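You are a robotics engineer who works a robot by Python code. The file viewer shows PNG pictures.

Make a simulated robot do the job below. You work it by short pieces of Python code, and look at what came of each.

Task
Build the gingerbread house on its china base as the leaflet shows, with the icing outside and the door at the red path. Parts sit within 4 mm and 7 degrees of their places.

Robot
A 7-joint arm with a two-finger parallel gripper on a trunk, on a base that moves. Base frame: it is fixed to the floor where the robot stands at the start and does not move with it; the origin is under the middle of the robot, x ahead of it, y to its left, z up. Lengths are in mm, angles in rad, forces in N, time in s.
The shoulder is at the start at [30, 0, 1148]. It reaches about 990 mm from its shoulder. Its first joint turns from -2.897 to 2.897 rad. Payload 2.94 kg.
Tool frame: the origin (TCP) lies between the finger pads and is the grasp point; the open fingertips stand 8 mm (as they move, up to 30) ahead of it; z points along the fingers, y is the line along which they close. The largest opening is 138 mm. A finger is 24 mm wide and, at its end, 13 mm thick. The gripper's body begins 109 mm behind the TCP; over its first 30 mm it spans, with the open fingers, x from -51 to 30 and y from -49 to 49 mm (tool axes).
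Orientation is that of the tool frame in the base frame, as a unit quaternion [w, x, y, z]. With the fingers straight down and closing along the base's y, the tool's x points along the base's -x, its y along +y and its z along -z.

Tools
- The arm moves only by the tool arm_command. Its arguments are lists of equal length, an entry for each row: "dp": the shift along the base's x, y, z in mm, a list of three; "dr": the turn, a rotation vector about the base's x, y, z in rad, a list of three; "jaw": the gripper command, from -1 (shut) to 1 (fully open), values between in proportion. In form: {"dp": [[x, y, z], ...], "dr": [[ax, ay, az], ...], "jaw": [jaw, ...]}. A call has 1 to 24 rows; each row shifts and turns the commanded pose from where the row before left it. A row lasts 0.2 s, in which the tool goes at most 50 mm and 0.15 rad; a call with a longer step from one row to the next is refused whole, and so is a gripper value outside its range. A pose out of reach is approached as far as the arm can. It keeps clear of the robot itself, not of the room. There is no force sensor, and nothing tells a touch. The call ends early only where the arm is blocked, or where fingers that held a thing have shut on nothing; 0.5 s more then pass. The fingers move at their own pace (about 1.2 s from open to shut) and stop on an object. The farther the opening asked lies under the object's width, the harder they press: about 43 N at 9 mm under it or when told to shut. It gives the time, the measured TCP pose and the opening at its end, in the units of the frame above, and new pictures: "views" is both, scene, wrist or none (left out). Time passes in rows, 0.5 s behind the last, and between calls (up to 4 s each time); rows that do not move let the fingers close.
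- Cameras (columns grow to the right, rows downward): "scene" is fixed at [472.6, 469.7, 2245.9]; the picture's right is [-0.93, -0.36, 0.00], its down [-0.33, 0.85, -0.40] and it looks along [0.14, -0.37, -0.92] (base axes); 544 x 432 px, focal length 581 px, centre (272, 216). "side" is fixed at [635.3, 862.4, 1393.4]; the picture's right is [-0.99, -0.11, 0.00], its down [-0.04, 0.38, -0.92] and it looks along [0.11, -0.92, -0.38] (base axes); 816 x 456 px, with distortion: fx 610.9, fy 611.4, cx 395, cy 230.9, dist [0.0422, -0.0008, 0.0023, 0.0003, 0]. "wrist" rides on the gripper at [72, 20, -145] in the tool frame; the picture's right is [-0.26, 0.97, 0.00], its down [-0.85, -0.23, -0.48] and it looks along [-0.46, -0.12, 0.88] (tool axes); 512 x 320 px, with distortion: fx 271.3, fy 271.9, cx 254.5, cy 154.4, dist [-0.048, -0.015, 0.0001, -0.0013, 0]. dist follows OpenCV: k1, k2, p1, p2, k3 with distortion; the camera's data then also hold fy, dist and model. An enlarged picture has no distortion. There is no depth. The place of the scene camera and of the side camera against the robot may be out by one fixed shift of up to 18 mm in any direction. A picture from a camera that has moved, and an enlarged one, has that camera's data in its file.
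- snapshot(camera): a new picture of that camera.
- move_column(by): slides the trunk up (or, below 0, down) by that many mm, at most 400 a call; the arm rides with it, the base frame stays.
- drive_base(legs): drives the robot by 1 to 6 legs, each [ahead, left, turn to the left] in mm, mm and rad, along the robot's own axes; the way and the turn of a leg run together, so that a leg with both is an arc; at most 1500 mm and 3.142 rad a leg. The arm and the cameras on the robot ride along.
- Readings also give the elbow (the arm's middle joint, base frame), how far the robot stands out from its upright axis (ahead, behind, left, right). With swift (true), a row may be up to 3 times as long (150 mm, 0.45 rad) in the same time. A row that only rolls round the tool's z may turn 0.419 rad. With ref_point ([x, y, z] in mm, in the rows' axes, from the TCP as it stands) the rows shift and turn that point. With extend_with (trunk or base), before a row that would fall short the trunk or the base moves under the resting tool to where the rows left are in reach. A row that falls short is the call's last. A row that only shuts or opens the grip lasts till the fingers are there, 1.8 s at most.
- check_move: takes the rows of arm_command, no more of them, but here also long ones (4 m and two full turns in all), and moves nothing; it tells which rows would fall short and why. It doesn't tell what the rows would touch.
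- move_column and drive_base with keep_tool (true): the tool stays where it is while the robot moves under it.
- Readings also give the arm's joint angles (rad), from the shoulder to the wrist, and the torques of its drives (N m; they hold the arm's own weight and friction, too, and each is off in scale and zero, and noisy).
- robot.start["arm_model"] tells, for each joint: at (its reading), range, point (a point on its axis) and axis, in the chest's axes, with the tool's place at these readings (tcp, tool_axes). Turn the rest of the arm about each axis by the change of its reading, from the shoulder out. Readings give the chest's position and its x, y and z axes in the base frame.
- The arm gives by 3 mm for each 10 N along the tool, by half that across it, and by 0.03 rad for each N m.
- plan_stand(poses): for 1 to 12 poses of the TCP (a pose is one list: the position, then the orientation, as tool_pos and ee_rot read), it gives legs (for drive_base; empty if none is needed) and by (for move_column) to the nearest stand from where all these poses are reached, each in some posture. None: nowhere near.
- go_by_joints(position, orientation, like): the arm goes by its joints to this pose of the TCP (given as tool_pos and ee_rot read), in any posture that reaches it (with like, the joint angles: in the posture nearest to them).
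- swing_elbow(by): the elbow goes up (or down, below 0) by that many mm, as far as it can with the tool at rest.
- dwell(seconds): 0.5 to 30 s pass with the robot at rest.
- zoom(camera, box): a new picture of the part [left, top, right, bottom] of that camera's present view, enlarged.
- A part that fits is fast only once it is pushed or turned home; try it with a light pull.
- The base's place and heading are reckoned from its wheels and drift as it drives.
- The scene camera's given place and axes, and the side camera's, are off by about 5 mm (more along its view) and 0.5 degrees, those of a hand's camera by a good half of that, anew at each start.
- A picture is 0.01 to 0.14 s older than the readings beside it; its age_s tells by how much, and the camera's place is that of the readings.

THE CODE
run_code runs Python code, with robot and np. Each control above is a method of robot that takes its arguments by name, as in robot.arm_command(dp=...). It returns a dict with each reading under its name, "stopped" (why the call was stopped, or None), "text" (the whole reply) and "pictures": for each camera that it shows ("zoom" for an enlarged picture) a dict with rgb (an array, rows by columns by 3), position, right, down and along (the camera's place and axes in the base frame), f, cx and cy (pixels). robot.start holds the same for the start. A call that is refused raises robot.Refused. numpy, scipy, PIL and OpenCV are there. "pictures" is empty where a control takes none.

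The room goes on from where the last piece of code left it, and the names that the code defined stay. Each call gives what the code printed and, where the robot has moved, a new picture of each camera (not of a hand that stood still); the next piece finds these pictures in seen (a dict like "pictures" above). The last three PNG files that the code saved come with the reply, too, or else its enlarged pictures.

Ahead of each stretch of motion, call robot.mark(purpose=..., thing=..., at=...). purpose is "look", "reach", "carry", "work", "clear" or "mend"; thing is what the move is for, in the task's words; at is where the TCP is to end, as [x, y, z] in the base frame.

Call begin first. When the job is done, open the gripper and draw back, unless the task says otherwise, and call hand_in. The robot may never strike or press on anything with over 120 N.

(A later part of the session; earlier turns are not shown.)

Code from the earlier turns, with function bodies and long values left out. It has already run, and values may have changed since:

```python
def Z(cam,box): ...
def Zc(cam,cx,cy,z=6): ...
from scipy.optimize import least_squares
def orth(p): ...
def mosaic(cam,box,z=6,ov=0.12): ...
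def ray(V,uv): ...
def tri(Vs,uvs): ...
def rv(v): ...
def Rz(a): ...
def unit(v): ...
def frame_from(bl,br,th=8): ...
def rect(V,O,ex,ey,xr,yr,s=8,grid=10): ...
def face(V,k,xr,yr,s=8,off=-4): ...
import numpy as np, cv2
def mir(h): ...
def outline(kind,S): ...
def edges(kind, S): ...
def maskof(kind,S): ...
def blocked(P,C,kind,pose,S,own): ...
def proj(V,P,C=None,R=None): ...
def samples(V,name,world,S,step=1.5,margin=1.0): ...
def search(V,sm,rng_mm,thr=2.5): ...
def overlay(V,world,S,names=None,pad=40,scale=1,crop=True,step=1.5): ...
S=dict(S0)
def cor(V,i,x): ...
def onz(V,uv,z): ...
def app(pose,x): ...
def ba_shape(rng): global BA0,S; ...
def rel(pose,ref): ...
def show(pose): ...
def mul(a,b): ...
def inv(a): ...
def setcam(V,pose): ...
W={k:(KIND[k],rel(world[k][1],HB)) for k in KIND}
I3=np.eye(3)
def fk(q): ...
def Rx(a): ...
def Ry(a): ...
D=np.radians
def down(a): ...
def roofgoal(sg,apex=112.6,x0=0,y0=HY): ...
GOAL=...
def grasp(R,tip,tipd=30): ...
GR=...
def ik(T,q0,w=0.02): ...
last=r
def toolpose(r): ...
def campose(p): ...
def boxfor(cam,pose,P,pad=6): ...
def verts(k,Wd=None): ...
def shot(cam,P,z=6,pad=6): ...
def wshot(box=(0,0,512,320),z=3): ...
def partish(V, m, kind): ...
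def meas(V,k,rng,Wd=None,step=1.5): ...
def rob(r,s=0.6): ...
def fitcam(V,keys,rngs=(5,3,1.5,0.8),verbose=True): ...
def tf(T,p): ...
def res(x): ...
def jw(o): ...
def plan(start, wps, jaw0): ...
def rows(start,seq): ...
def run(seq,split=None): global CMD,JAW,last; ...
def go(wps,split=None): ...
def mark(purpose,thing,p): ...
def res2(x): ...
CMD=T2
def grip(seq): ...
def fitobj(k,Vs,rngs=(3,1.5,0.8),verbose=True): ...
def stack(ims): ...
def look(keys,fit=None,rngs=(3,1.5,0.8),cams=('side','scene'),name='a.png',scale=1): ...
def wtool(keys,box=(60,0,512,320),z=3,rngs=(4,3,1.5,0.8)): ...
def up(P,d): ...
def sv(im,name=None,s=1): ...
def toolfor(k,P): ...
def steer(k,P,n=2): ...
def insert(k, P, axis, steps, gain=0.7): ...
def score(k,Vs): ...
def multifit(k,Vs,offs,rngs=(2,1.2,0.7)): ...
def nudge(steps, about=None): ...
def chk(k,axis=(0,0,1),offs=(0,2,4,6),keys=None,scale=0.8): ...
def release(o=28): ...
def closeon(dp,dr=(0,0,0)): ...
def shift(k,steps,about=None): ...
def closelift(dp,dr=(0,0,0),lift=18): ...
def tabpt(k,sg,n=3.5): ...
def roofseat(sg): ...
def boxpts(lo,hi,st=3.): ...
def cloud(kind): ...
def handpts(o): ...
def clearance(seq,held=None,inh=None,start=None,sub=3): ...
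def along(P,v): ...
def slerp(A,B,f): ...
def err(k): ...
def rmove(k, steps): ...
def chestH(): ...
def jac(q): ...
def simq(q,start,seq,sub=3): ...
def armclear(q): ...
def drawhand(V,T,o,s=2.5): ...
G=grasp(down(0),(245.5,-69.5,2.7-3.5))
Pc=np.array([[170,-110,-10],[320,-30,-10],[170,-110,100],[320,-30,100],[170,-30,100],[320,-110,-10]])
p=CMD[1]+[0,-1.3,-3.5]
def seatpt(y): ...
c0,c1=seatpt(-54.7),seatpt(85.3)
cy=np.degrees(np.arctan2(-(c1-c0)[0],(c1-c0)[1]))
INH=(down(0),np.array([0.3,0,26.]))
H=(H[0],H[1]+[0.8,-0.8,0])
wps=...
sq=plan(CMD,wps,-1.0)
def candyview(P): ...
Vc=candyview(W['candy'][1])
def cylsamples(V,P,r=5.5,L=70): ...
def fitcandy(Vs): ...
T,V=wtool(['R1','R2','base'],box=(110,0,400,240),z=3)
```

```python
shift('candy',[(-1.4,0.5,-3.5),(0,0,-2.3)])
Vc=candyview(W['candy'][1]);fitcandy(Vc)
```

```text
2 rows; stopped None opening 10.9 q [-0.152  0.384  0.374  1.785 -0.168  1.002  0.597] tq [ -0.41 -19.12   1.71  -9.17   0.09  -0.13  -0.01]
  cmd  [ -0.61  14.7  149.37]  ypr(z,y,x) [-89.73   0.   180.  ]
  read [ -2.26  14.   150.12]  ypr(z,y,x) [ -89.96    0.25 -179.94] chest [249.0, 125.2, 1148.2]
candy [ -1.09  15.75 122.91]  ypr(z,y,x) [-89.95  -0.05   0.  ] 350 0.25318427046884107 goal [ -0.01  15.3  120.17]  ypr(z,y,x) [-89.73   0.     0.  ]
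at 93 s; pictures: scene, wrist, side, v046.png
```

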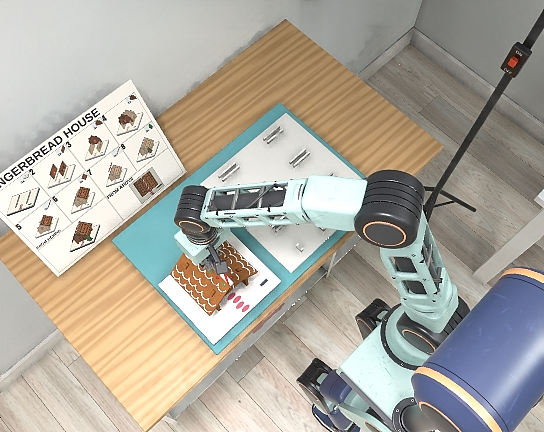

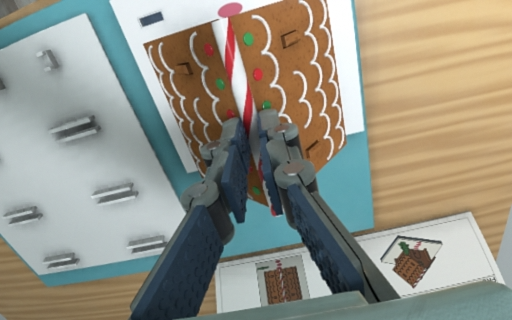

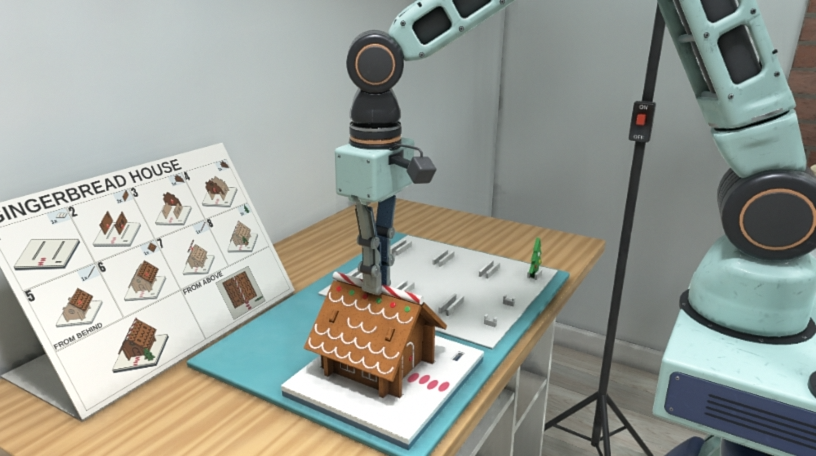

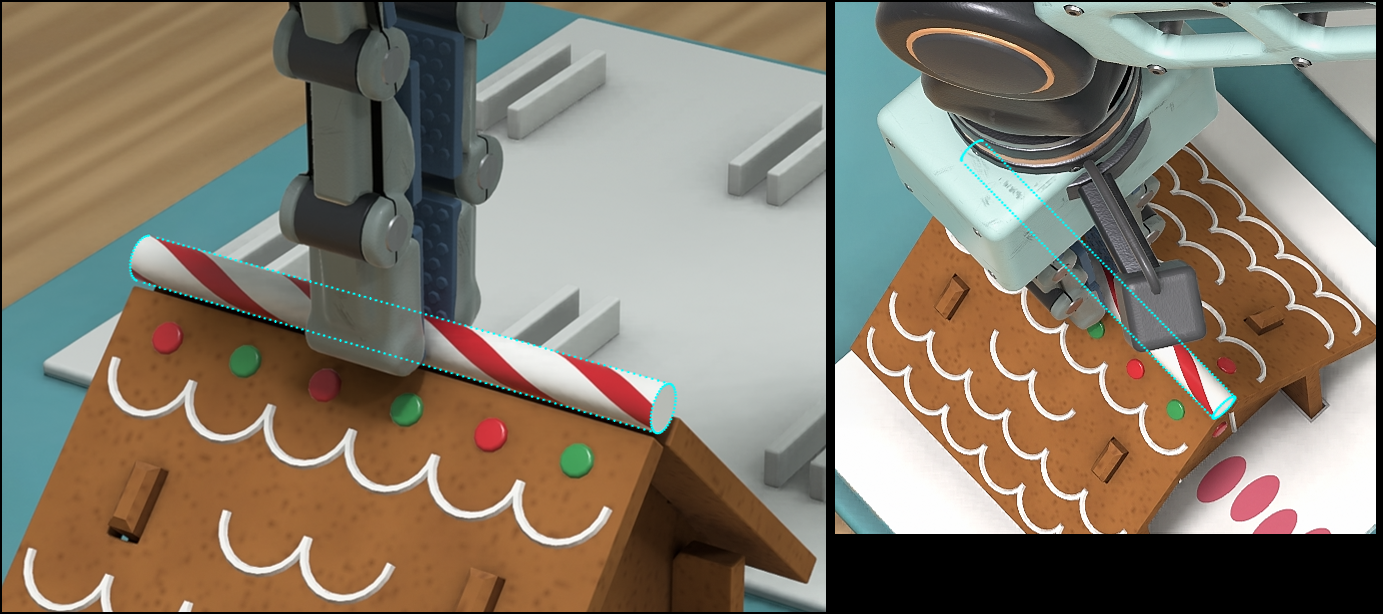

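```python
GR['T']=grasp(Ry(D(30))@down(0),(0,0,61));GOAL['T']=(I3,np.array([77.95,-72.85,-7.7]))
Pl=mul(GOAL['T'],GR['T']);clearance([Pl+(jw(7),),Pl+(jw(18),)],'T',GR['T'],Pl)
G=mul((I3,W['T'][1][1]),GR['T']);G=(G[0],G[1]+[0.3,0.3,0.5])
p=CMD[1]+[0.5,-0.2,-0.8]
wps=[dict(p=p+[0,0,16],v=16),dict(p=p+[5,0,42],r=18),dict(p=G[1]+[0,0,62],R=G[0],r=28),dict(p=G[1]+[0,0,24]),dict(p=G[1],v=18,o=24)]
sq=plan((CMD[0],p),wps,jw(24));W['candy']=(W['candy'][0],GOAL['candy']);clearance(sq)
Q=simq(last['joint angles'],CMD,sq);print(Q[-1],armclear(Q[-1]))
c=robot.check_move(**rows(CMD,sq))['text'];print(c)
assert c.startswith('every')
run([(CMD[0],p,-1.0)])
mark('clear','candy stick',p);run(release(24))
mark('reach','tree',G[1]);run(sq)
Vc=candyview(W['candy'][1]);fitcandy(Vc)
Pc=tf(CMD,boxpts((-30,-40,-70),(30,40,80),50));Vc=[shot(c,Pc) for c in('side','scene')]
sv(stack([drawhand(V_,CMD,last['opening']) for V_ in Vc]))
T,V=wtool(['T'],box=(170,40,340,200),z=5);print('in hand',show(rel(T,W['T'][1])),'want',show(GR['T']))
```

```text
2 rows: 3R1/1base 3R1/1base
17 rows: 6candy 11candy 25candy 32candy 51candy 99 99 99 99 99 99 99 50T 35T 12T 8T 8T
[ 0.936  0.598  0.148  1.786  0.301  1.165 -2.538] (np.float64(286.34139967048907), array([ 387.209, -267.838,  538.772]))
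every row is in reach
1 rows; stopped None opening 10.9 q [-0.15   0.384  0.372  1.789 -0.168  0.997  0.592] tq [ -0.11 -18.95   1.74  -9.24   0.16  -0.11  -0.01]
  cmd  [ -0.11  14.5  148.57]  ypr(z,y,x) [-89.73   0.   180.  ]
  read [  0.72  15.68 148.72]  ypr(z,y,x) [ -89.82    0.25 -179.94] chest [249.1, 125.1, 1148.2]
1 rows; stopped None opening 23.5 q [-0.15   0.382  0.374  1.789 -0.166  0.997  0.593] tq [ -0.37 -18.86   1.88  -9.47   0.09   0.     0.  ]
  cmd  [ -0.11  14.5  148.57]  ypr(z,y,x) [-89.73   0.   180.  ]
  read [ -1.3   13.34 148.72]  ypr(z,y,x) [ -89.82    0.25 -179.94] chest [249.0, 125.2, 1148.2]
17 rows; stopped None opening 23.5 q [ 0.944  0.597  0.161  1.785  0.295  1.168 -2.527] tq [ -0.79 -21.88   1.59  -6.9    0.44   0.83   0.05]
  cmd  [430.52 -69.6   74.56]  ypr(z,y,x) [  0.  30. 180.]
  read [431.05 -69.33  74.61]  ypr(z,y,x) [ -0.19  30.23 179.69] chest [249.0, 125.2, 1148.1]
candy [ -0.36  15.38 120.47]  ypr(z,y,x) [-89.75   0.05  -0.  ] 489 0.45918998190767646 goal [ -0.01  15.3  120.17]  ypr(z,y,x) [-89.73   0.     0.  ]
cam fit n=184 med=0.27 inl=0.71
tool [433.43 -70.13  74.2 ]  ypr(z,y,x) [   0.1    30.63 -179.93]
in hand [18.2  -0.12 87.12]  ypr(z,y,x) [ -0.22  30.63 179.92] want [15.    0.   86.98]  ypr(z,y,x) [  0.  30. 180.]
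at 98 s; pictures: scene, wrist, side, v047.png, v048.png
```

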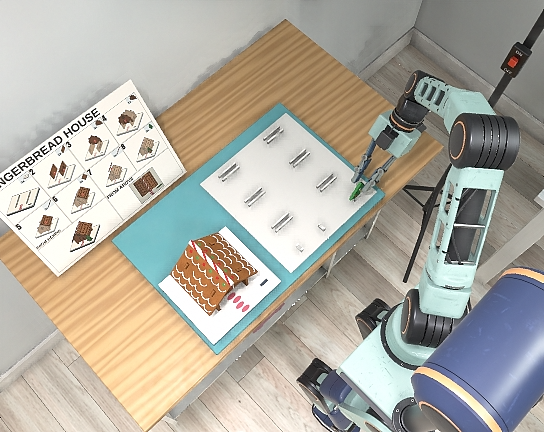

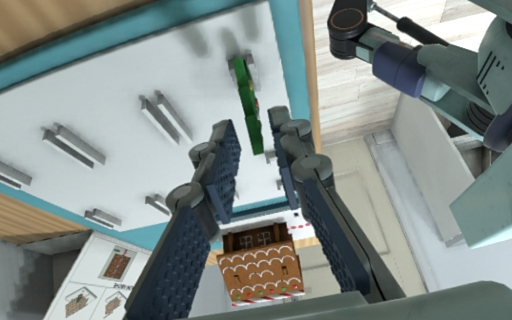

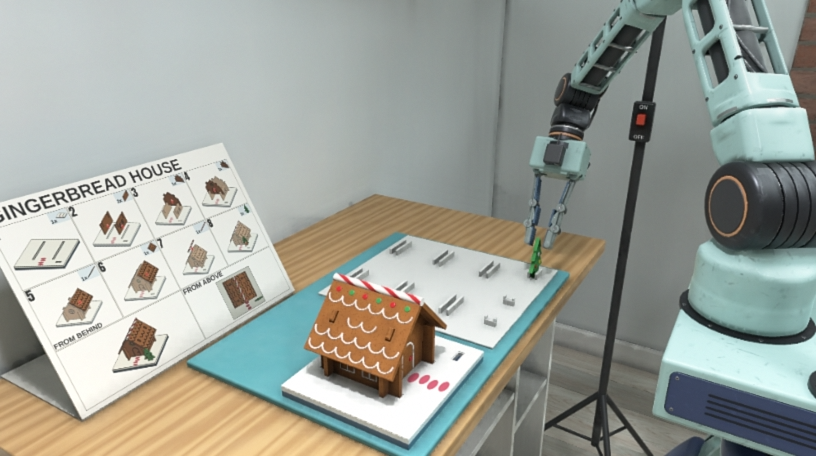

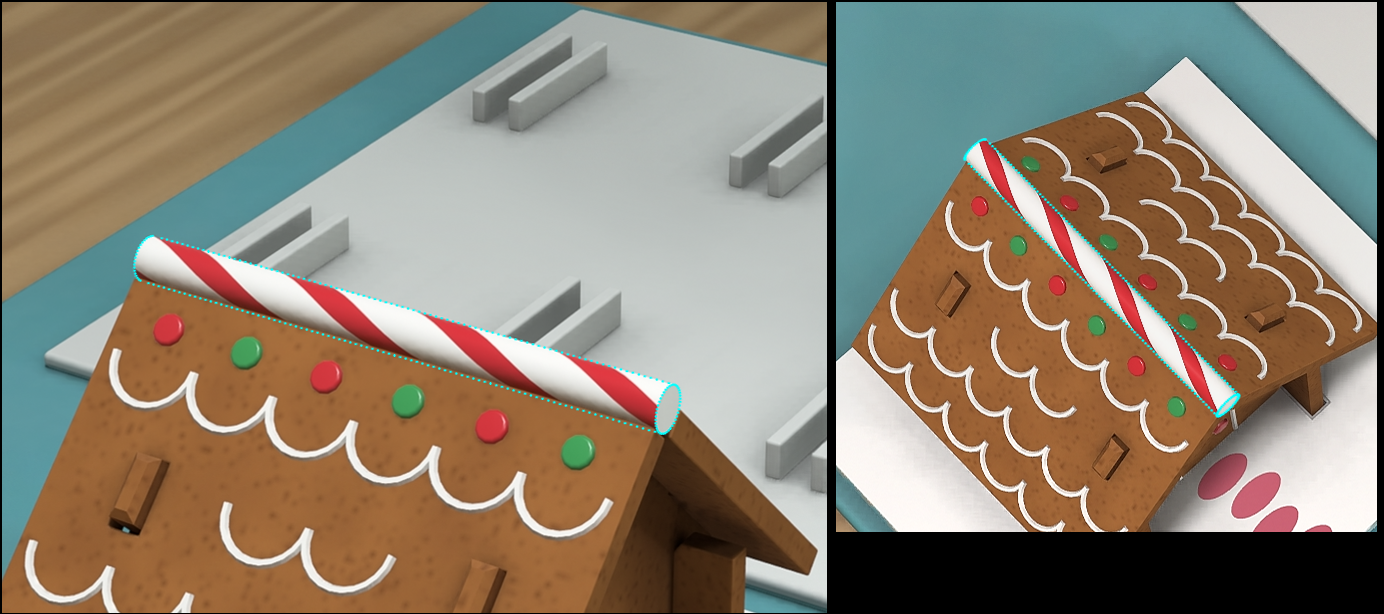

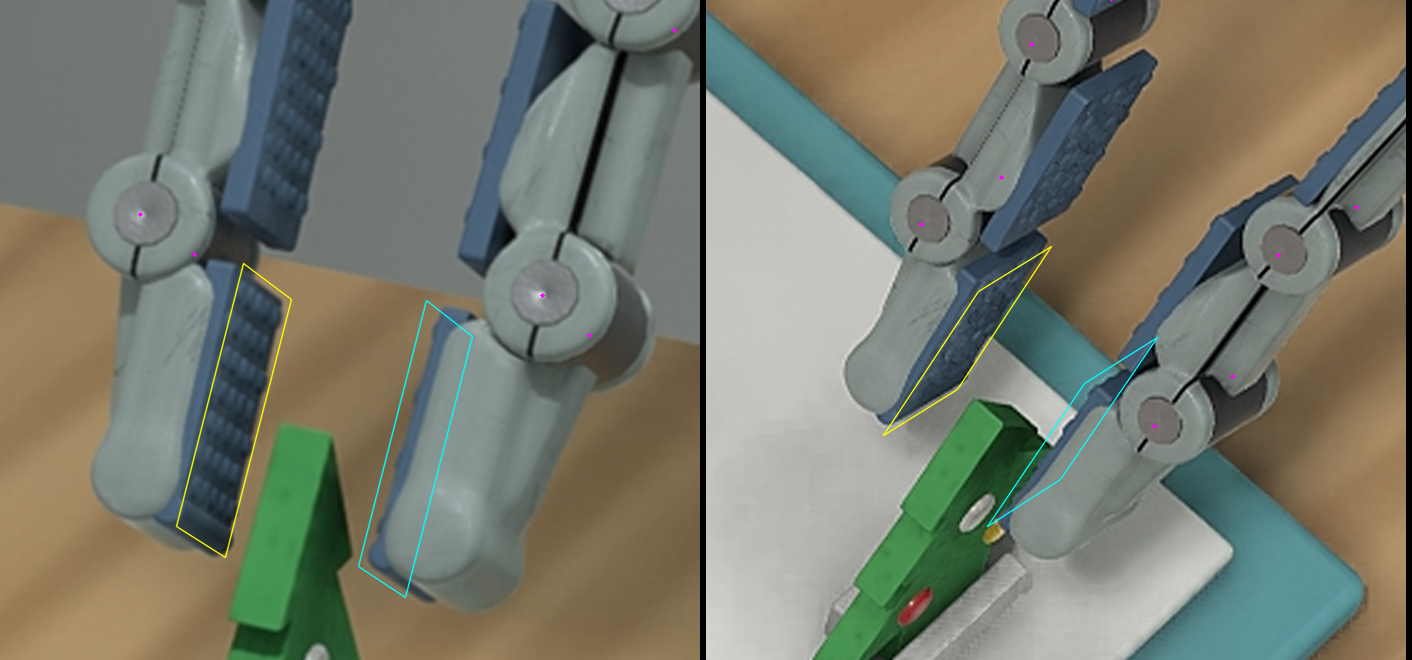

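```python
closelift((-1.2,0,0))
INH=(GR['T'][0],GR['T'][1]+[0.7,0,0.2])
H=mul(up(GOAL['T'],7.7+4),INH);H=(H[0],H[1]+[0.3,-0.5,0])
mark('carry','tree',mul(GOAL['T'],INH)[1])
p=CMD[1]
wps=[dict(p=p+[0,0,18],v=14),dict(p=p+[0,0,50],r=16),dict(p=H[1]+[0,0,32],r=24),dict(p=H[1],v=12)]
sq=plan(CMD,wps,-1.0);clearance(sq,'T',INH)
c=robot.check_move(**rows(CMD,sq))['text'];print(c);assert c.startswith('every')
run(sq)
W['T']=('tree',up(GOAL['T'],11.7))
Vs=look(['T','base'],rngs=(3,2,1.2,0.7),name=None)
sv(stack([overlay(V_,W,S,['T'],scale=1.6) for V_ in Vs]));print('slot',tf(W['base'][1],[S['tX'],S['tY'],0]))
```

```text
2 rows; stopped None opening 7.2 q [ 0.946  0.593  0.162  1.792  0.3    1.166 -2.531] tq [ -0.39 -20.86   1.66  -7.55   0.46   1.06   0.  ]
  cmd  [429.32 -69.6   74.56]  ypr(z,y,x) [  0.  30. 180.]
  read [429.51 -69.81  75.91]  ypr(z,y,x) [  -0.21   30.31 -179.98] chest [249.1, 125.1, 1148.1]
14 rows: 99/99 99/99 99/99 99/99 99/99 99/99 99/99 99/99 99/49base 59R1/19R1 38R1/15R1 27R1/15R1 18R1/13base 12R1/4base
every row is in reach
14 rows; stopped None opening 6.9 q [ 0.524  0.264  0.489  2.337  0.656  0.705 -2.147] tq [ -0.68 -13.15   1.74  -6.24   0.43   0.55   0.06]
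  cmd  [ 93.95 -73.35  91.18]  ypr(z,y,x) [  0.  30. 180.]
  read [ 91.42 -75.26  91.82]  ypr(z,y,x) [  -0.21   30.31 -179.98] chest [249.2, 125.2, 1148.1]
T [ 77.82 -74.41   2.65]  ypr(z,y,x) [ 0.41  0.27 -0.13] [side n=341 med=0.40 in=0.86] [scene n=247 med=0.42 in=0.80]
base [-0.08  0.04 -0.  ]  ypr(z,y,x) [-0.   -0.04  0.02] [side n=592 med=0.07 in=0.96] [scene n=640 med=0.08 in=0.97]
slot [ 77.953 -72.776   0.02 ]
at 102 s; pictures: scene, wrist, side, v049.png
```

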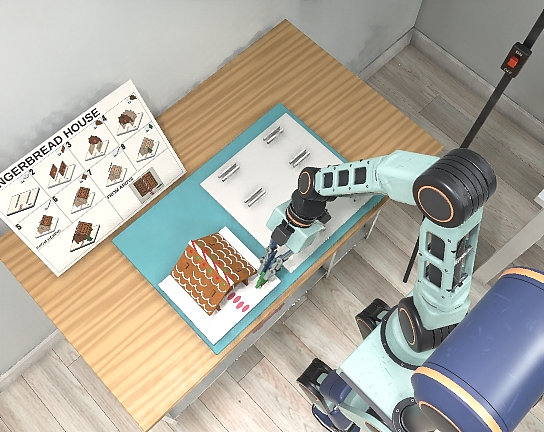

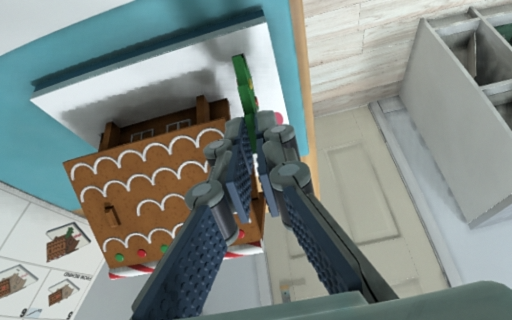

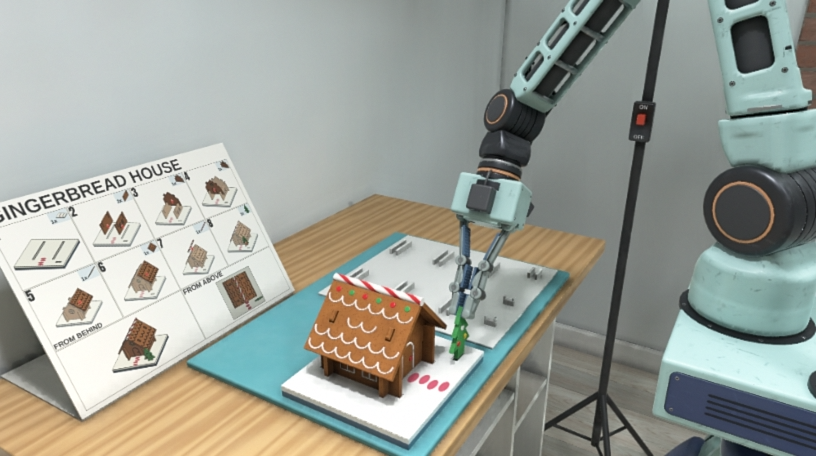

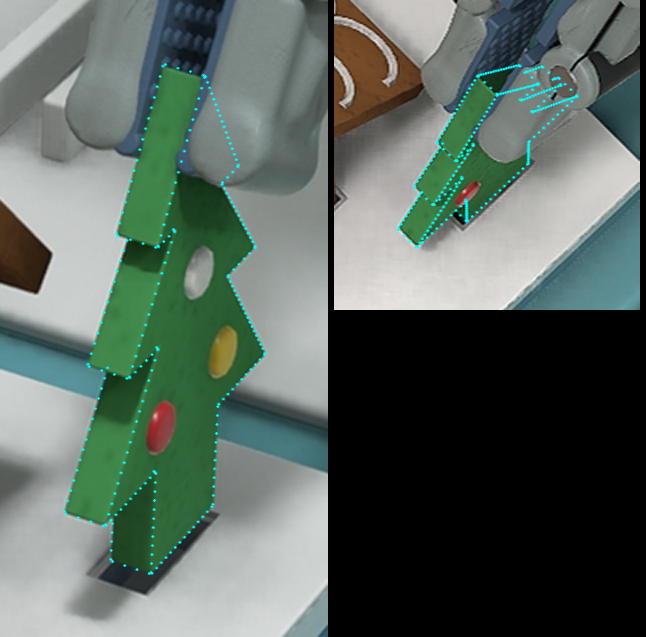

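```python
GOAL['T']=(I3,np.array([78.0,-72.95,-7.7]))
def tchk(offs=(0,)):
    Vs=look(['T'],fit=[],name=None);multifit('T',Vs,[np.array([0,0,z]) for z in offs]);sv(stack([overlay(V_,W,S,['T'],scale=1) for V_ in Vs]))
shift('T',[(0.15,1.3,-1.9)]);tchk()
```

```text
1 rows; stopped None opening 6.9 q [ 0.522  0.274  0.485  2.33   0.651  0.702 -2.145] tq [ -0.64 -13.46   1.69  -6.36   0.5    0.58   0.  ]
  cmd  [ 94.1  -72.05  89.28]  ypr(z,y,x) [  0.  30. 180.]
  read [ 91.1  -73.1   88.62]  ypr(z,y,x) [ -0.15  30.26 179.87] chest [249.2, 125.1, 1148.1]
T [ 78.84 -72.2    0.38]  ypr(z,y,x) [ 0.32  0.12 -0.17] [side n=313 med=0.39 in=0.85] [scene n=226 med=0.39 in=0.88]
at 102 s; pictures: scene, wrist, side, v050.png
```

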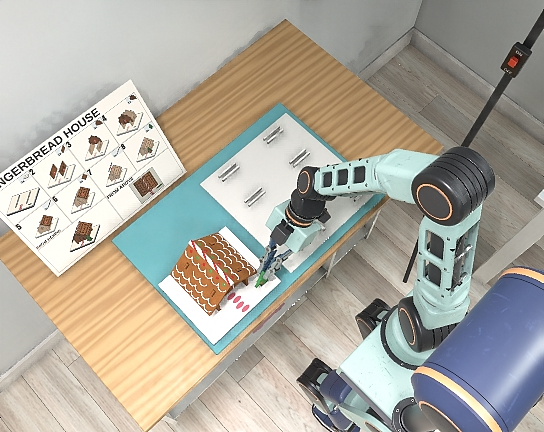

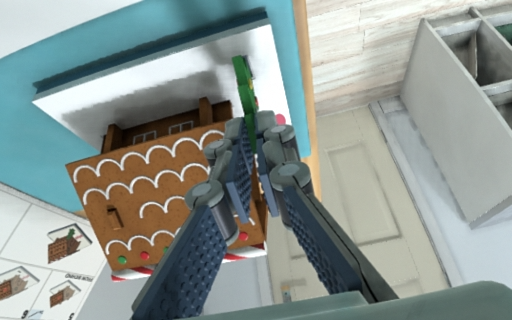

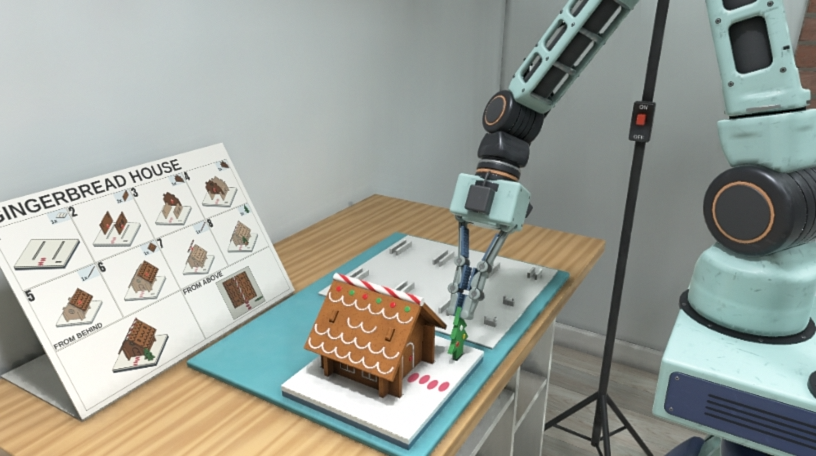

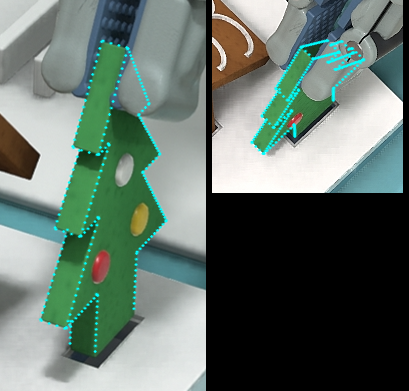

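```python
shift('T',[(-0.5,-0.45,-0.7),(0,0,-2.0)]);tchk((0,1.5))
```

```text
2 rows; stopped None opening 6.9 q [ 0.525  0.279  0.485  2.335  0.654  0.696 -2.152] tq [ -0.14 -13.24   1.64  -6.26   0.43   0.6   -0.01]
  cmd  [ 93.6  -72.5   86.58]  ypr(z,y,x) [  0.  30. 180.]
  read [ 93.69 -73.24  85.42]  ypr(z,y,x) [  -0.21   30.31 -179.98] chest [249.0, 125.1, 1148.1]
T [ 79.44 -73.17  -1.25]  ypr(z,y,x) [ 0.3   0.25 -0.15] [side n=306 med=0.40 in=0.86] [scene n=220 med=0.37 in=0.90]
at 103 s; pictures: scene, wrist, side, v051.png
```

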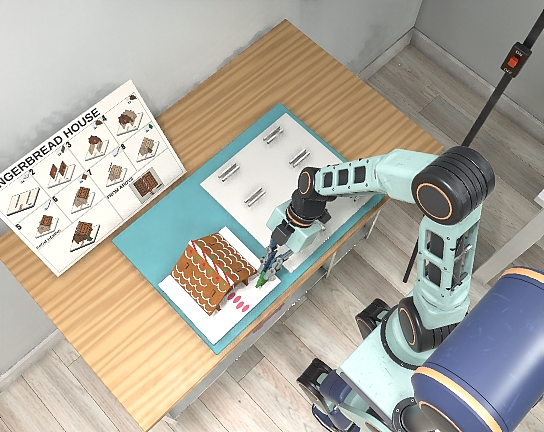

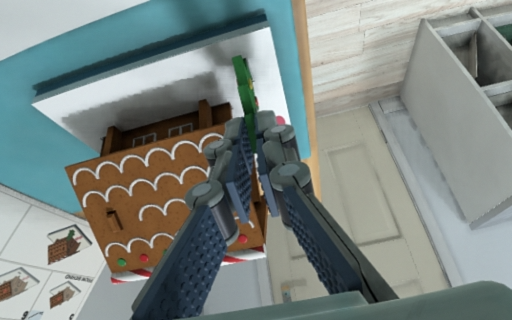

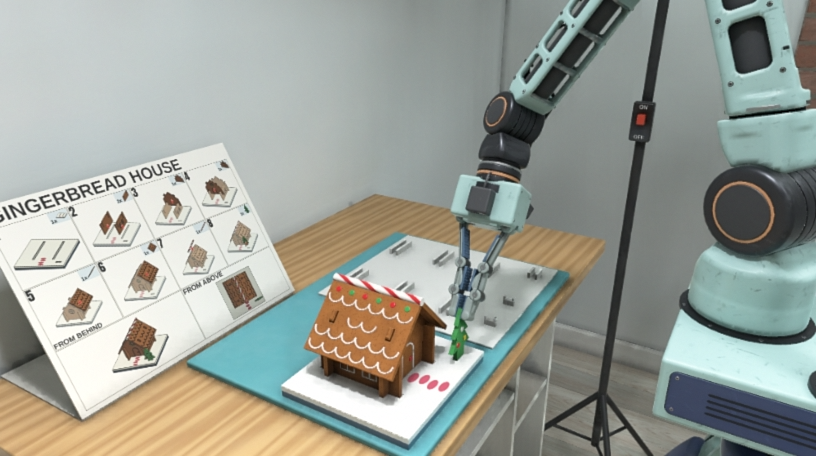

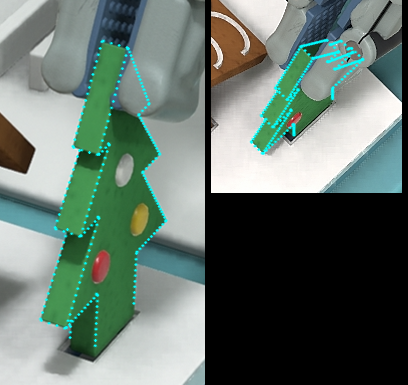

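```python
shift('T',[(-1.2,0.1,0.2)]);tchk((-1.5,0))
```

```text
1 rows; stopped None opening 6.9 q [ 0.518  0.279  0.487  2.332  0.653  0.693 -2.143] tq [ -0.5  -12.82   1.85  -6.21   0.51   0.51  -0.01]
  cmd  [ 92.4  -72.4   86.78]  ypr(z,y,x) [  0.  30. 180.]
  read [ 91.45 -74.59  86.32]  ypr(z,y,x) [  -0.21   30.31 -179.98] chest [249.1, 125.2, 1148.1]
T [ 77.3  -72.37  -1.44]  ypr(z,y,x) [ 0.29  0.12 -0.12] [side n=307 med=0.36 in=0.89] [scene n=223 med=0.30 in=0.88]
at 104 s; pictures: scene, wrist, side, v052.png
```

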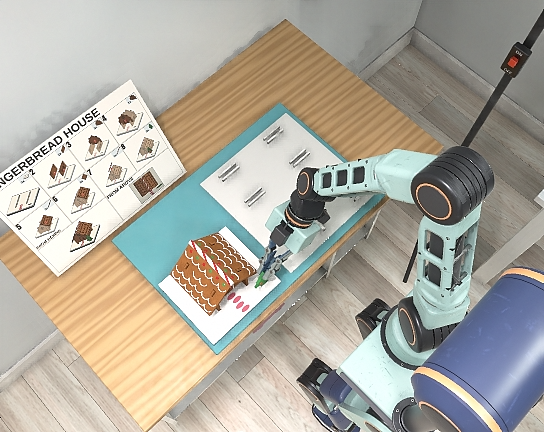

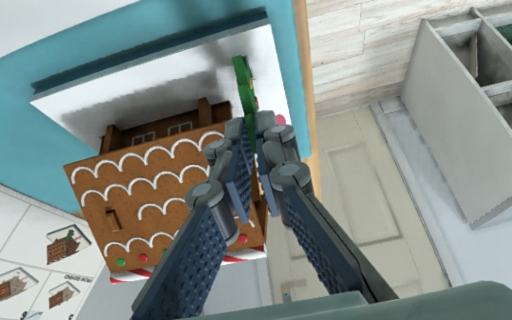

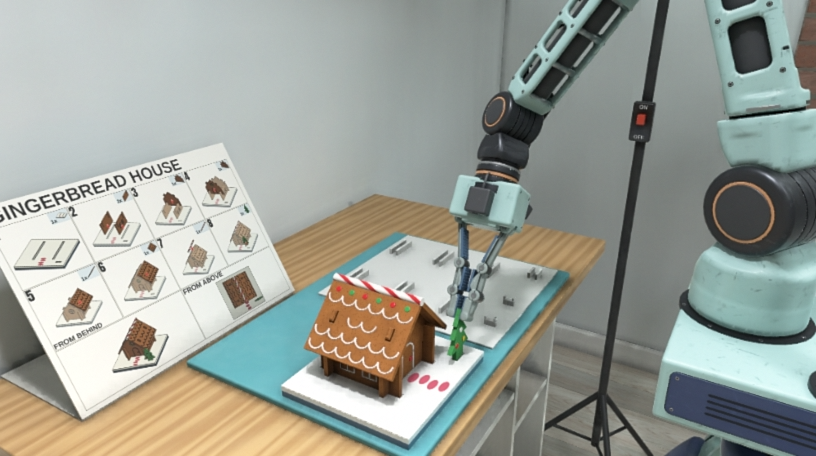

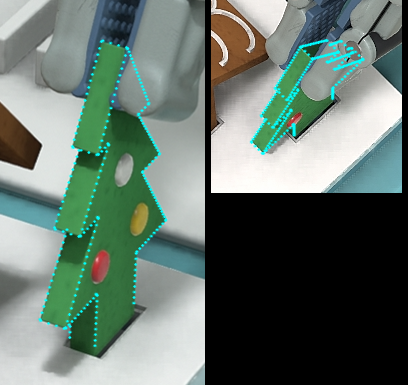

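```python
shift('T',[(0.45,-0.35,-1.1)]);tchk((0,1.2))
z=W['T'][1][1][2]
if z<-1.9:
    e=GOAL['T'][1]-W['T'][1][1]
    shift('T',[(e[0]*.4,e[1]*.4,-3),(0,0,-7.9-z+3)]);tchk((0,2,4))
```

```text
1 rows; stopped None opening 6.9 q [ 0.52   0.279  0.487  2.334  0.654  0.693 -2.147] tq [ -0.25 -13.06   1.78  -6.32   0.47   0.69   0.02]
  cmd  [ 92.85 -72.75  85.68]  ypr(z,y,x) [  0.  30. 180.]
  read [ 91.49 -74.68  86.42]  ypr(z,y,x) [  -0.21   30.31 -179.98] chest [249.1, 125.2, 1148.1]
T [ 77.38 -72.37  -1.45]  ypr(z,y,x) [ 0.31  0.19 -0.11] [side n=307 med=0.39 in=0.86] [scene n=223 med=0.35 in=0.86]
at 104 s; pictures: scene, wrist, side, v053.png
```

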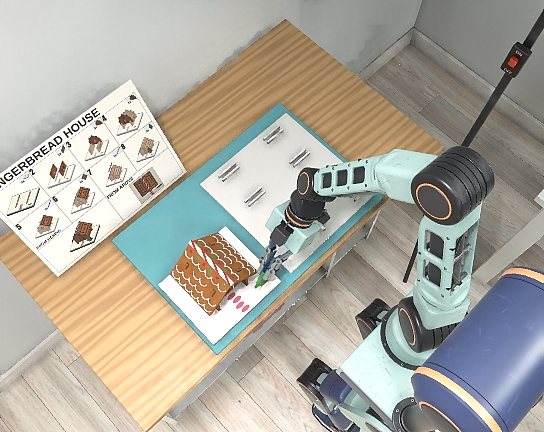

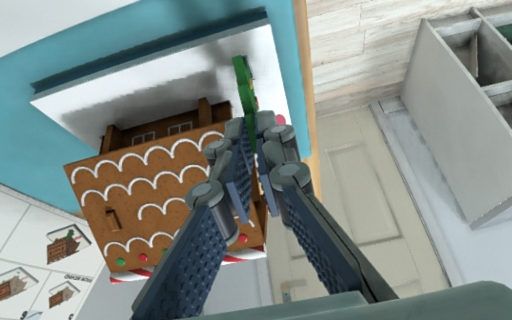

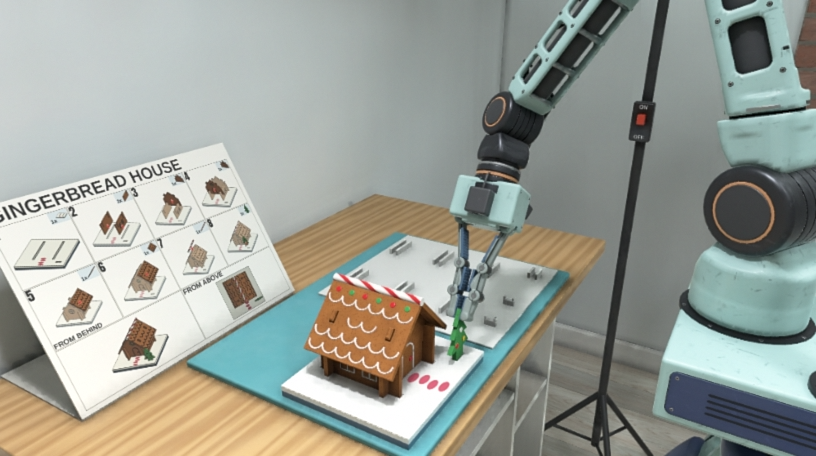

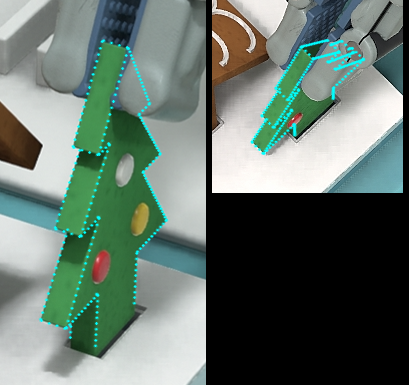

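```python
shift('T',[(0.7,-0.8,0)]);tchk((-1.5,0))
z=W['T'][1][1][2]
if z<-1.9:
    e=GOAL['T'][1]-W['T'][1][1]
    shift('T',[(e[0]*.6,e[1]*.6,-3),(0,0,-7.9-z+3)]);tchk((0,2,4))
```

```text
1 rows; stopped None opening 6.9 q [ 0.522  0.279  0.487  2.334  0.653  0.695 -2.15 ] tq [  0.01 -12.22   1.75  -6.65   0.5    0.68   0.  ]
  cmd  [ 93.55 -73.55  85.68]  ypr(z,y,x) [  0.  30. 180.]
  read [ 93.73 -73.33  86.62]  ypr(z,y,x) [  -0.21   30.31 -179.98] chest [249.0, 125.2, 1148.1]
T [ 78.78 -72.45  -1.55]  ypr(z,y,x) [ 0.32  0.25 -0.17] [side n=308 med=0.40 in=0.87] [scene n=226 med=0.32 in=0.81]
at 104 s; pictures: scene, wrist, side, v054.png
```

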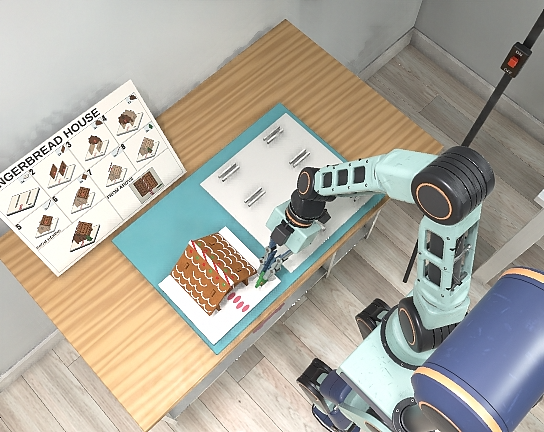

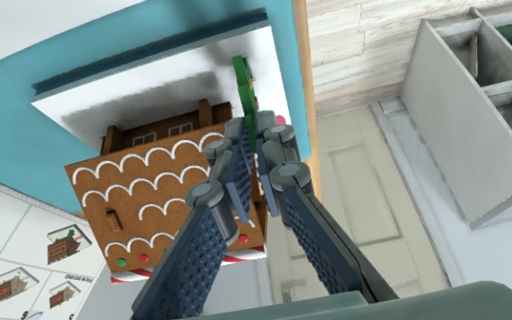

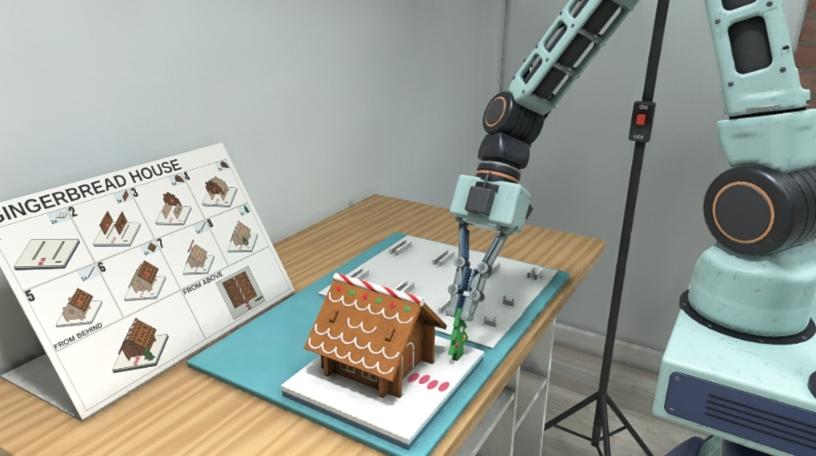

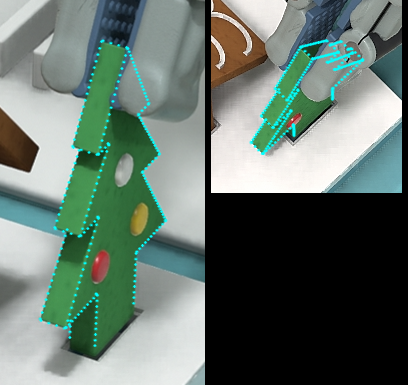

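```python
Pc=boxpts((60,-85,-3),(96,-60,15),20);Vs=[shot(c,Pc) for c in('side','scene')]
ims=[]
for V_ in Vs:
    c=proj(V_,[78,-73,0]).astype(int);h=60 if V_['cam']=='side' else 40
    ims.append(cv2.resize(V_['rgb'][c[1]-h:c[1]+h,c[0]-h:c[0]+h],(600,600),interpolation=cv2.INTER_CUBIC))
p=Zc('wrist',242,66,6);ims.append(cv2.resize(p['rgb'][40:280,136:376],(600,600),interpolation=cv2.INTER_CUBIC))
sv(stack(ims))
```

```text
at 104 s; pictures: v055.png
```

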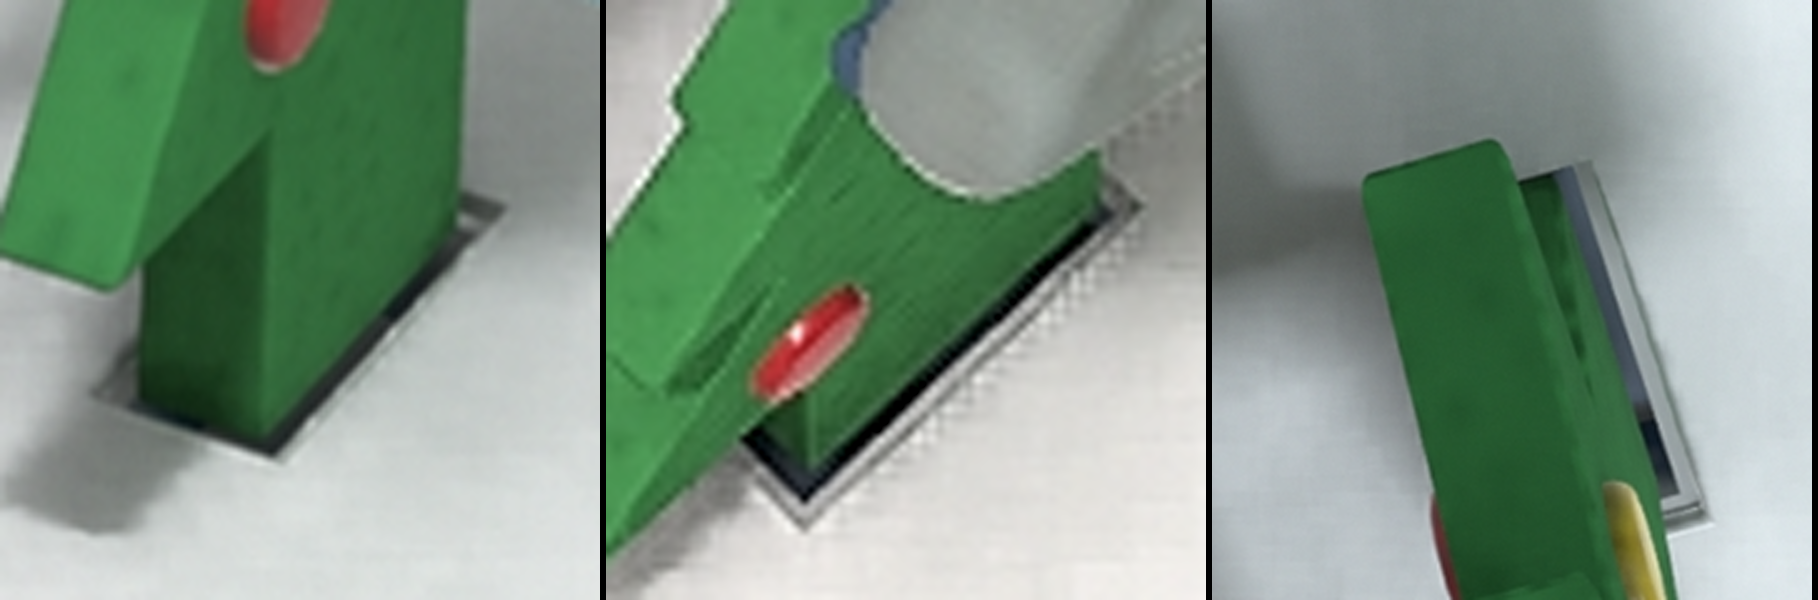

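```python
shift('T',[(-0.5,-0.5,-0.6)]);tchk((-1.5,0,1))
z=W['T'][1][1][2]
if z<-1.9:
    e=GOAL['T'][1]-W['T'][1][1]
    shift('T',[(e[0]*.6,e[1]*.6,(-7.9-z)*.6),(0,0,(-7.9-z)*.4)]);tchk((0,2,4))
```

```text
1 rows; stopped None opening 6.9 q [ 0.522  0.281  0.487  2.335  0.656  0.689 -2.15 ] tq [ -0.55 -13.11   1.95  -6.16   0.51   0.53  -0.01]
  cmd  [ 93.05 -74.05  85.08]  ypr(z,y,x) [  0.  30. 180.]
  read [ 91.32 -74.31  86.02]  ypr(z,y,x) [  -0.21   30.31 -179.98] chest [249.1, 125.2, 1148.1]
T [ 78.17 -73.14  -2.68]  ypr(z,y,x) [ 0.29  0.2  -0.16] [side n=305 med=0.38 in=0.86] [scene n=224 med=0.35 in=0.86]
2 rows; stopped None opening 6.9 q [ 0.52   0.291  0.489  2.342  0.661  0.674 -2.159] tq [ -0.68 -13.05   2.12  -5.38   0.51   0.93   0.  ]
  cmd  [ 92.95 -73.94  79.86]  ypr(z,y,x) [  0.  30. 180.]
  read [ 90.99 -74.79  81.52]  ypr(z,y,x) [  -0.18   30.25 -179.88] chest [249.1, 125.1, 1148.1]
T [ 77.69 -73.4   -6.84]  ypr(z,y,x) [ 0.25  0.15 -0.03] [side n=290 med=0.36 in=0.89] [scene n=211 med=0.34 in=0.91]
at 106 s; pictures: scene, wrist, side, v056.png, v057.png
```

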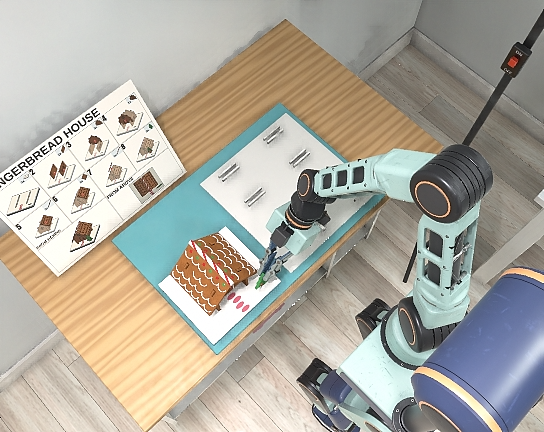

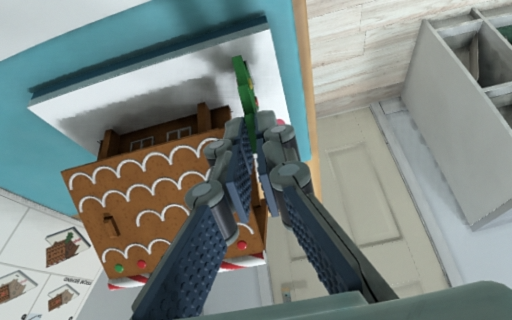

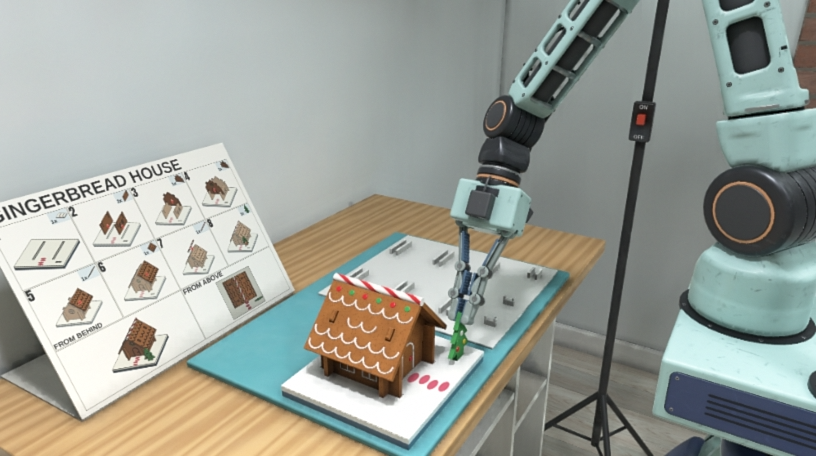

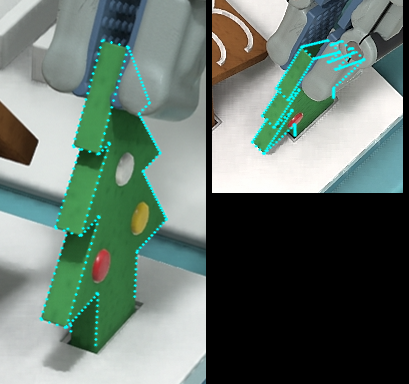

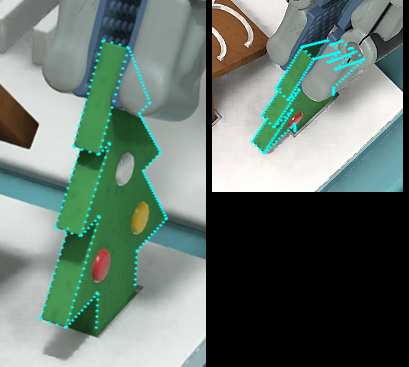

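```python
shift('T',[(0.2,0.4,-1.0)])
d=-CMD[0][:,2];end=np.array([270,-90,235.])
wps=[dict(p=CMD[1]+d*30,v=18),dict(p=CMD[1]+d*70+[12,0,0],r=25),dict(p=end,o=138)]
sq=plan(CMD,wps,jw(18));clearance(sq)
c=robot.check_move(**rows(CMD,sq))['text'];print(c);assert c.startswith('every')
mark('clear','tree',end);run(release(18)+sq)
keys=['base','A','Bw','GW','GD','R2','R1','T']
P=np.vstack([verts(k) for k in keys]+[[[0,85,130],[0,-55,130]]]);Vs=[shot(c,P) for c in('side','scene')]
W['T']=('tree',GOAL['T'])
for k in keys: fitobj(k,Vs,(1.5,0.8))
fitcandy(Vs);sv(stack([V_['rgb'] for V_ in Vs]))
sv(stack([overlay(V_,W,S,keys,scale=0.8) for V_ in Vs]))
```

```text
1 rows; stopped None opening 6.9 q [ 0.522  0.298  0.487  2.337  0.658  0.674 -2.161] tq [  0.28 -12.38   1.54  -6.44   0.38   0.34  -0.01]
  cmd  [ 93.15 -73.54  78.86]  ypr(z,y,x) [  0.  30. 180.]
  read [ 91.53 -74.77  80.42]  ypr(z,y,x) [ -0.24  30.37 179.91] chest [249.0, 125.2, 1148.1]
9 rows: 5T 5T 17T 44T 99 99 99 99 99
every row is in reach
10 rows; stopped None opening 138.0 q [ 0.806  0.063  0.243  2.039  0.443  1.36  -2.286] tq [ -0.95 -11.51   1.08  -9.35   0.51   0.62   0.05]
  cmd  [270. -90. 235.]  ypr(z,y,x) [  0.  30. 180.]
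  read [269.97 -92.6  234.91]  ypr(z,y,x) [  -0.19   30.4  -179.92] chest [249.1, 125.2, 1148.1]
base [-0.07  0.04 -0.04]  ypr(z,y,x) [-0.01 -0.03  0.01] [side n=597 med=0.07 in=0.99] [scene n=710 med=0.08 in=0.96]
A [46.27 14.67 -8.1 ]  ypr(z,y,x) [88.1   0.26  0.63] [side n=182 med=0.19 in=0.98] [scene n=94 med=0.16 in=0.90]
Bw [-45.55  14.94  -7.68]  ypr(z,y,x) [-90.18  -0.05  -0.28] [side n=117 med=0.15 in=0.99] [scene n=81 med=0.09 in=0.90]
GW [-1.51 59.6  -1.29]  ypr(z,y,x) [179.79  -1.44   0.26] [side n=127 med=0.27 in=0.95] [scene n=85 med=0.39 in=0.71]
GD [ -0.09 -29.72   0.04]  ypr(z,y,x) [-0.13  0.27  0.34] [side n=149 med=0.43 in=0.77] [scene n=82 med=0.56 in=0.57]
R2 [-75.03  15.29  43.59]  ypr(z,y,x) [-89.7   -0.01 -45.11] [side n=582 med=0.34 in=0.75] [scene n=440 med=0.15 in=0.97]
R1 [74.41 15.28 43.63]  ypr(z,y,x) [ 90.24  -0.13 -45.02] [side n=228 med=0.15 in=0.96] [scene n=439 med=0.10 in=0.98]
T [ 77.46 -73.28  -7.65]  ypr(z,y,x) [0.26 0.23 0.11] [side n=328 med=0.36 in=0.86] [scene n=351 med=0.33 in=0.89]
candy [ -0.35  15.4  120.47]  ypr(z,y,x) [-89.76   0.04  -0.  ] 489 0.4528728976274483 goal [ -0.01  15.3  120.17]  ypr(z,y,x) [-89.73   0.     0.  ]
at 109 s; pictures: scene, wrist, side, v060.png
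```

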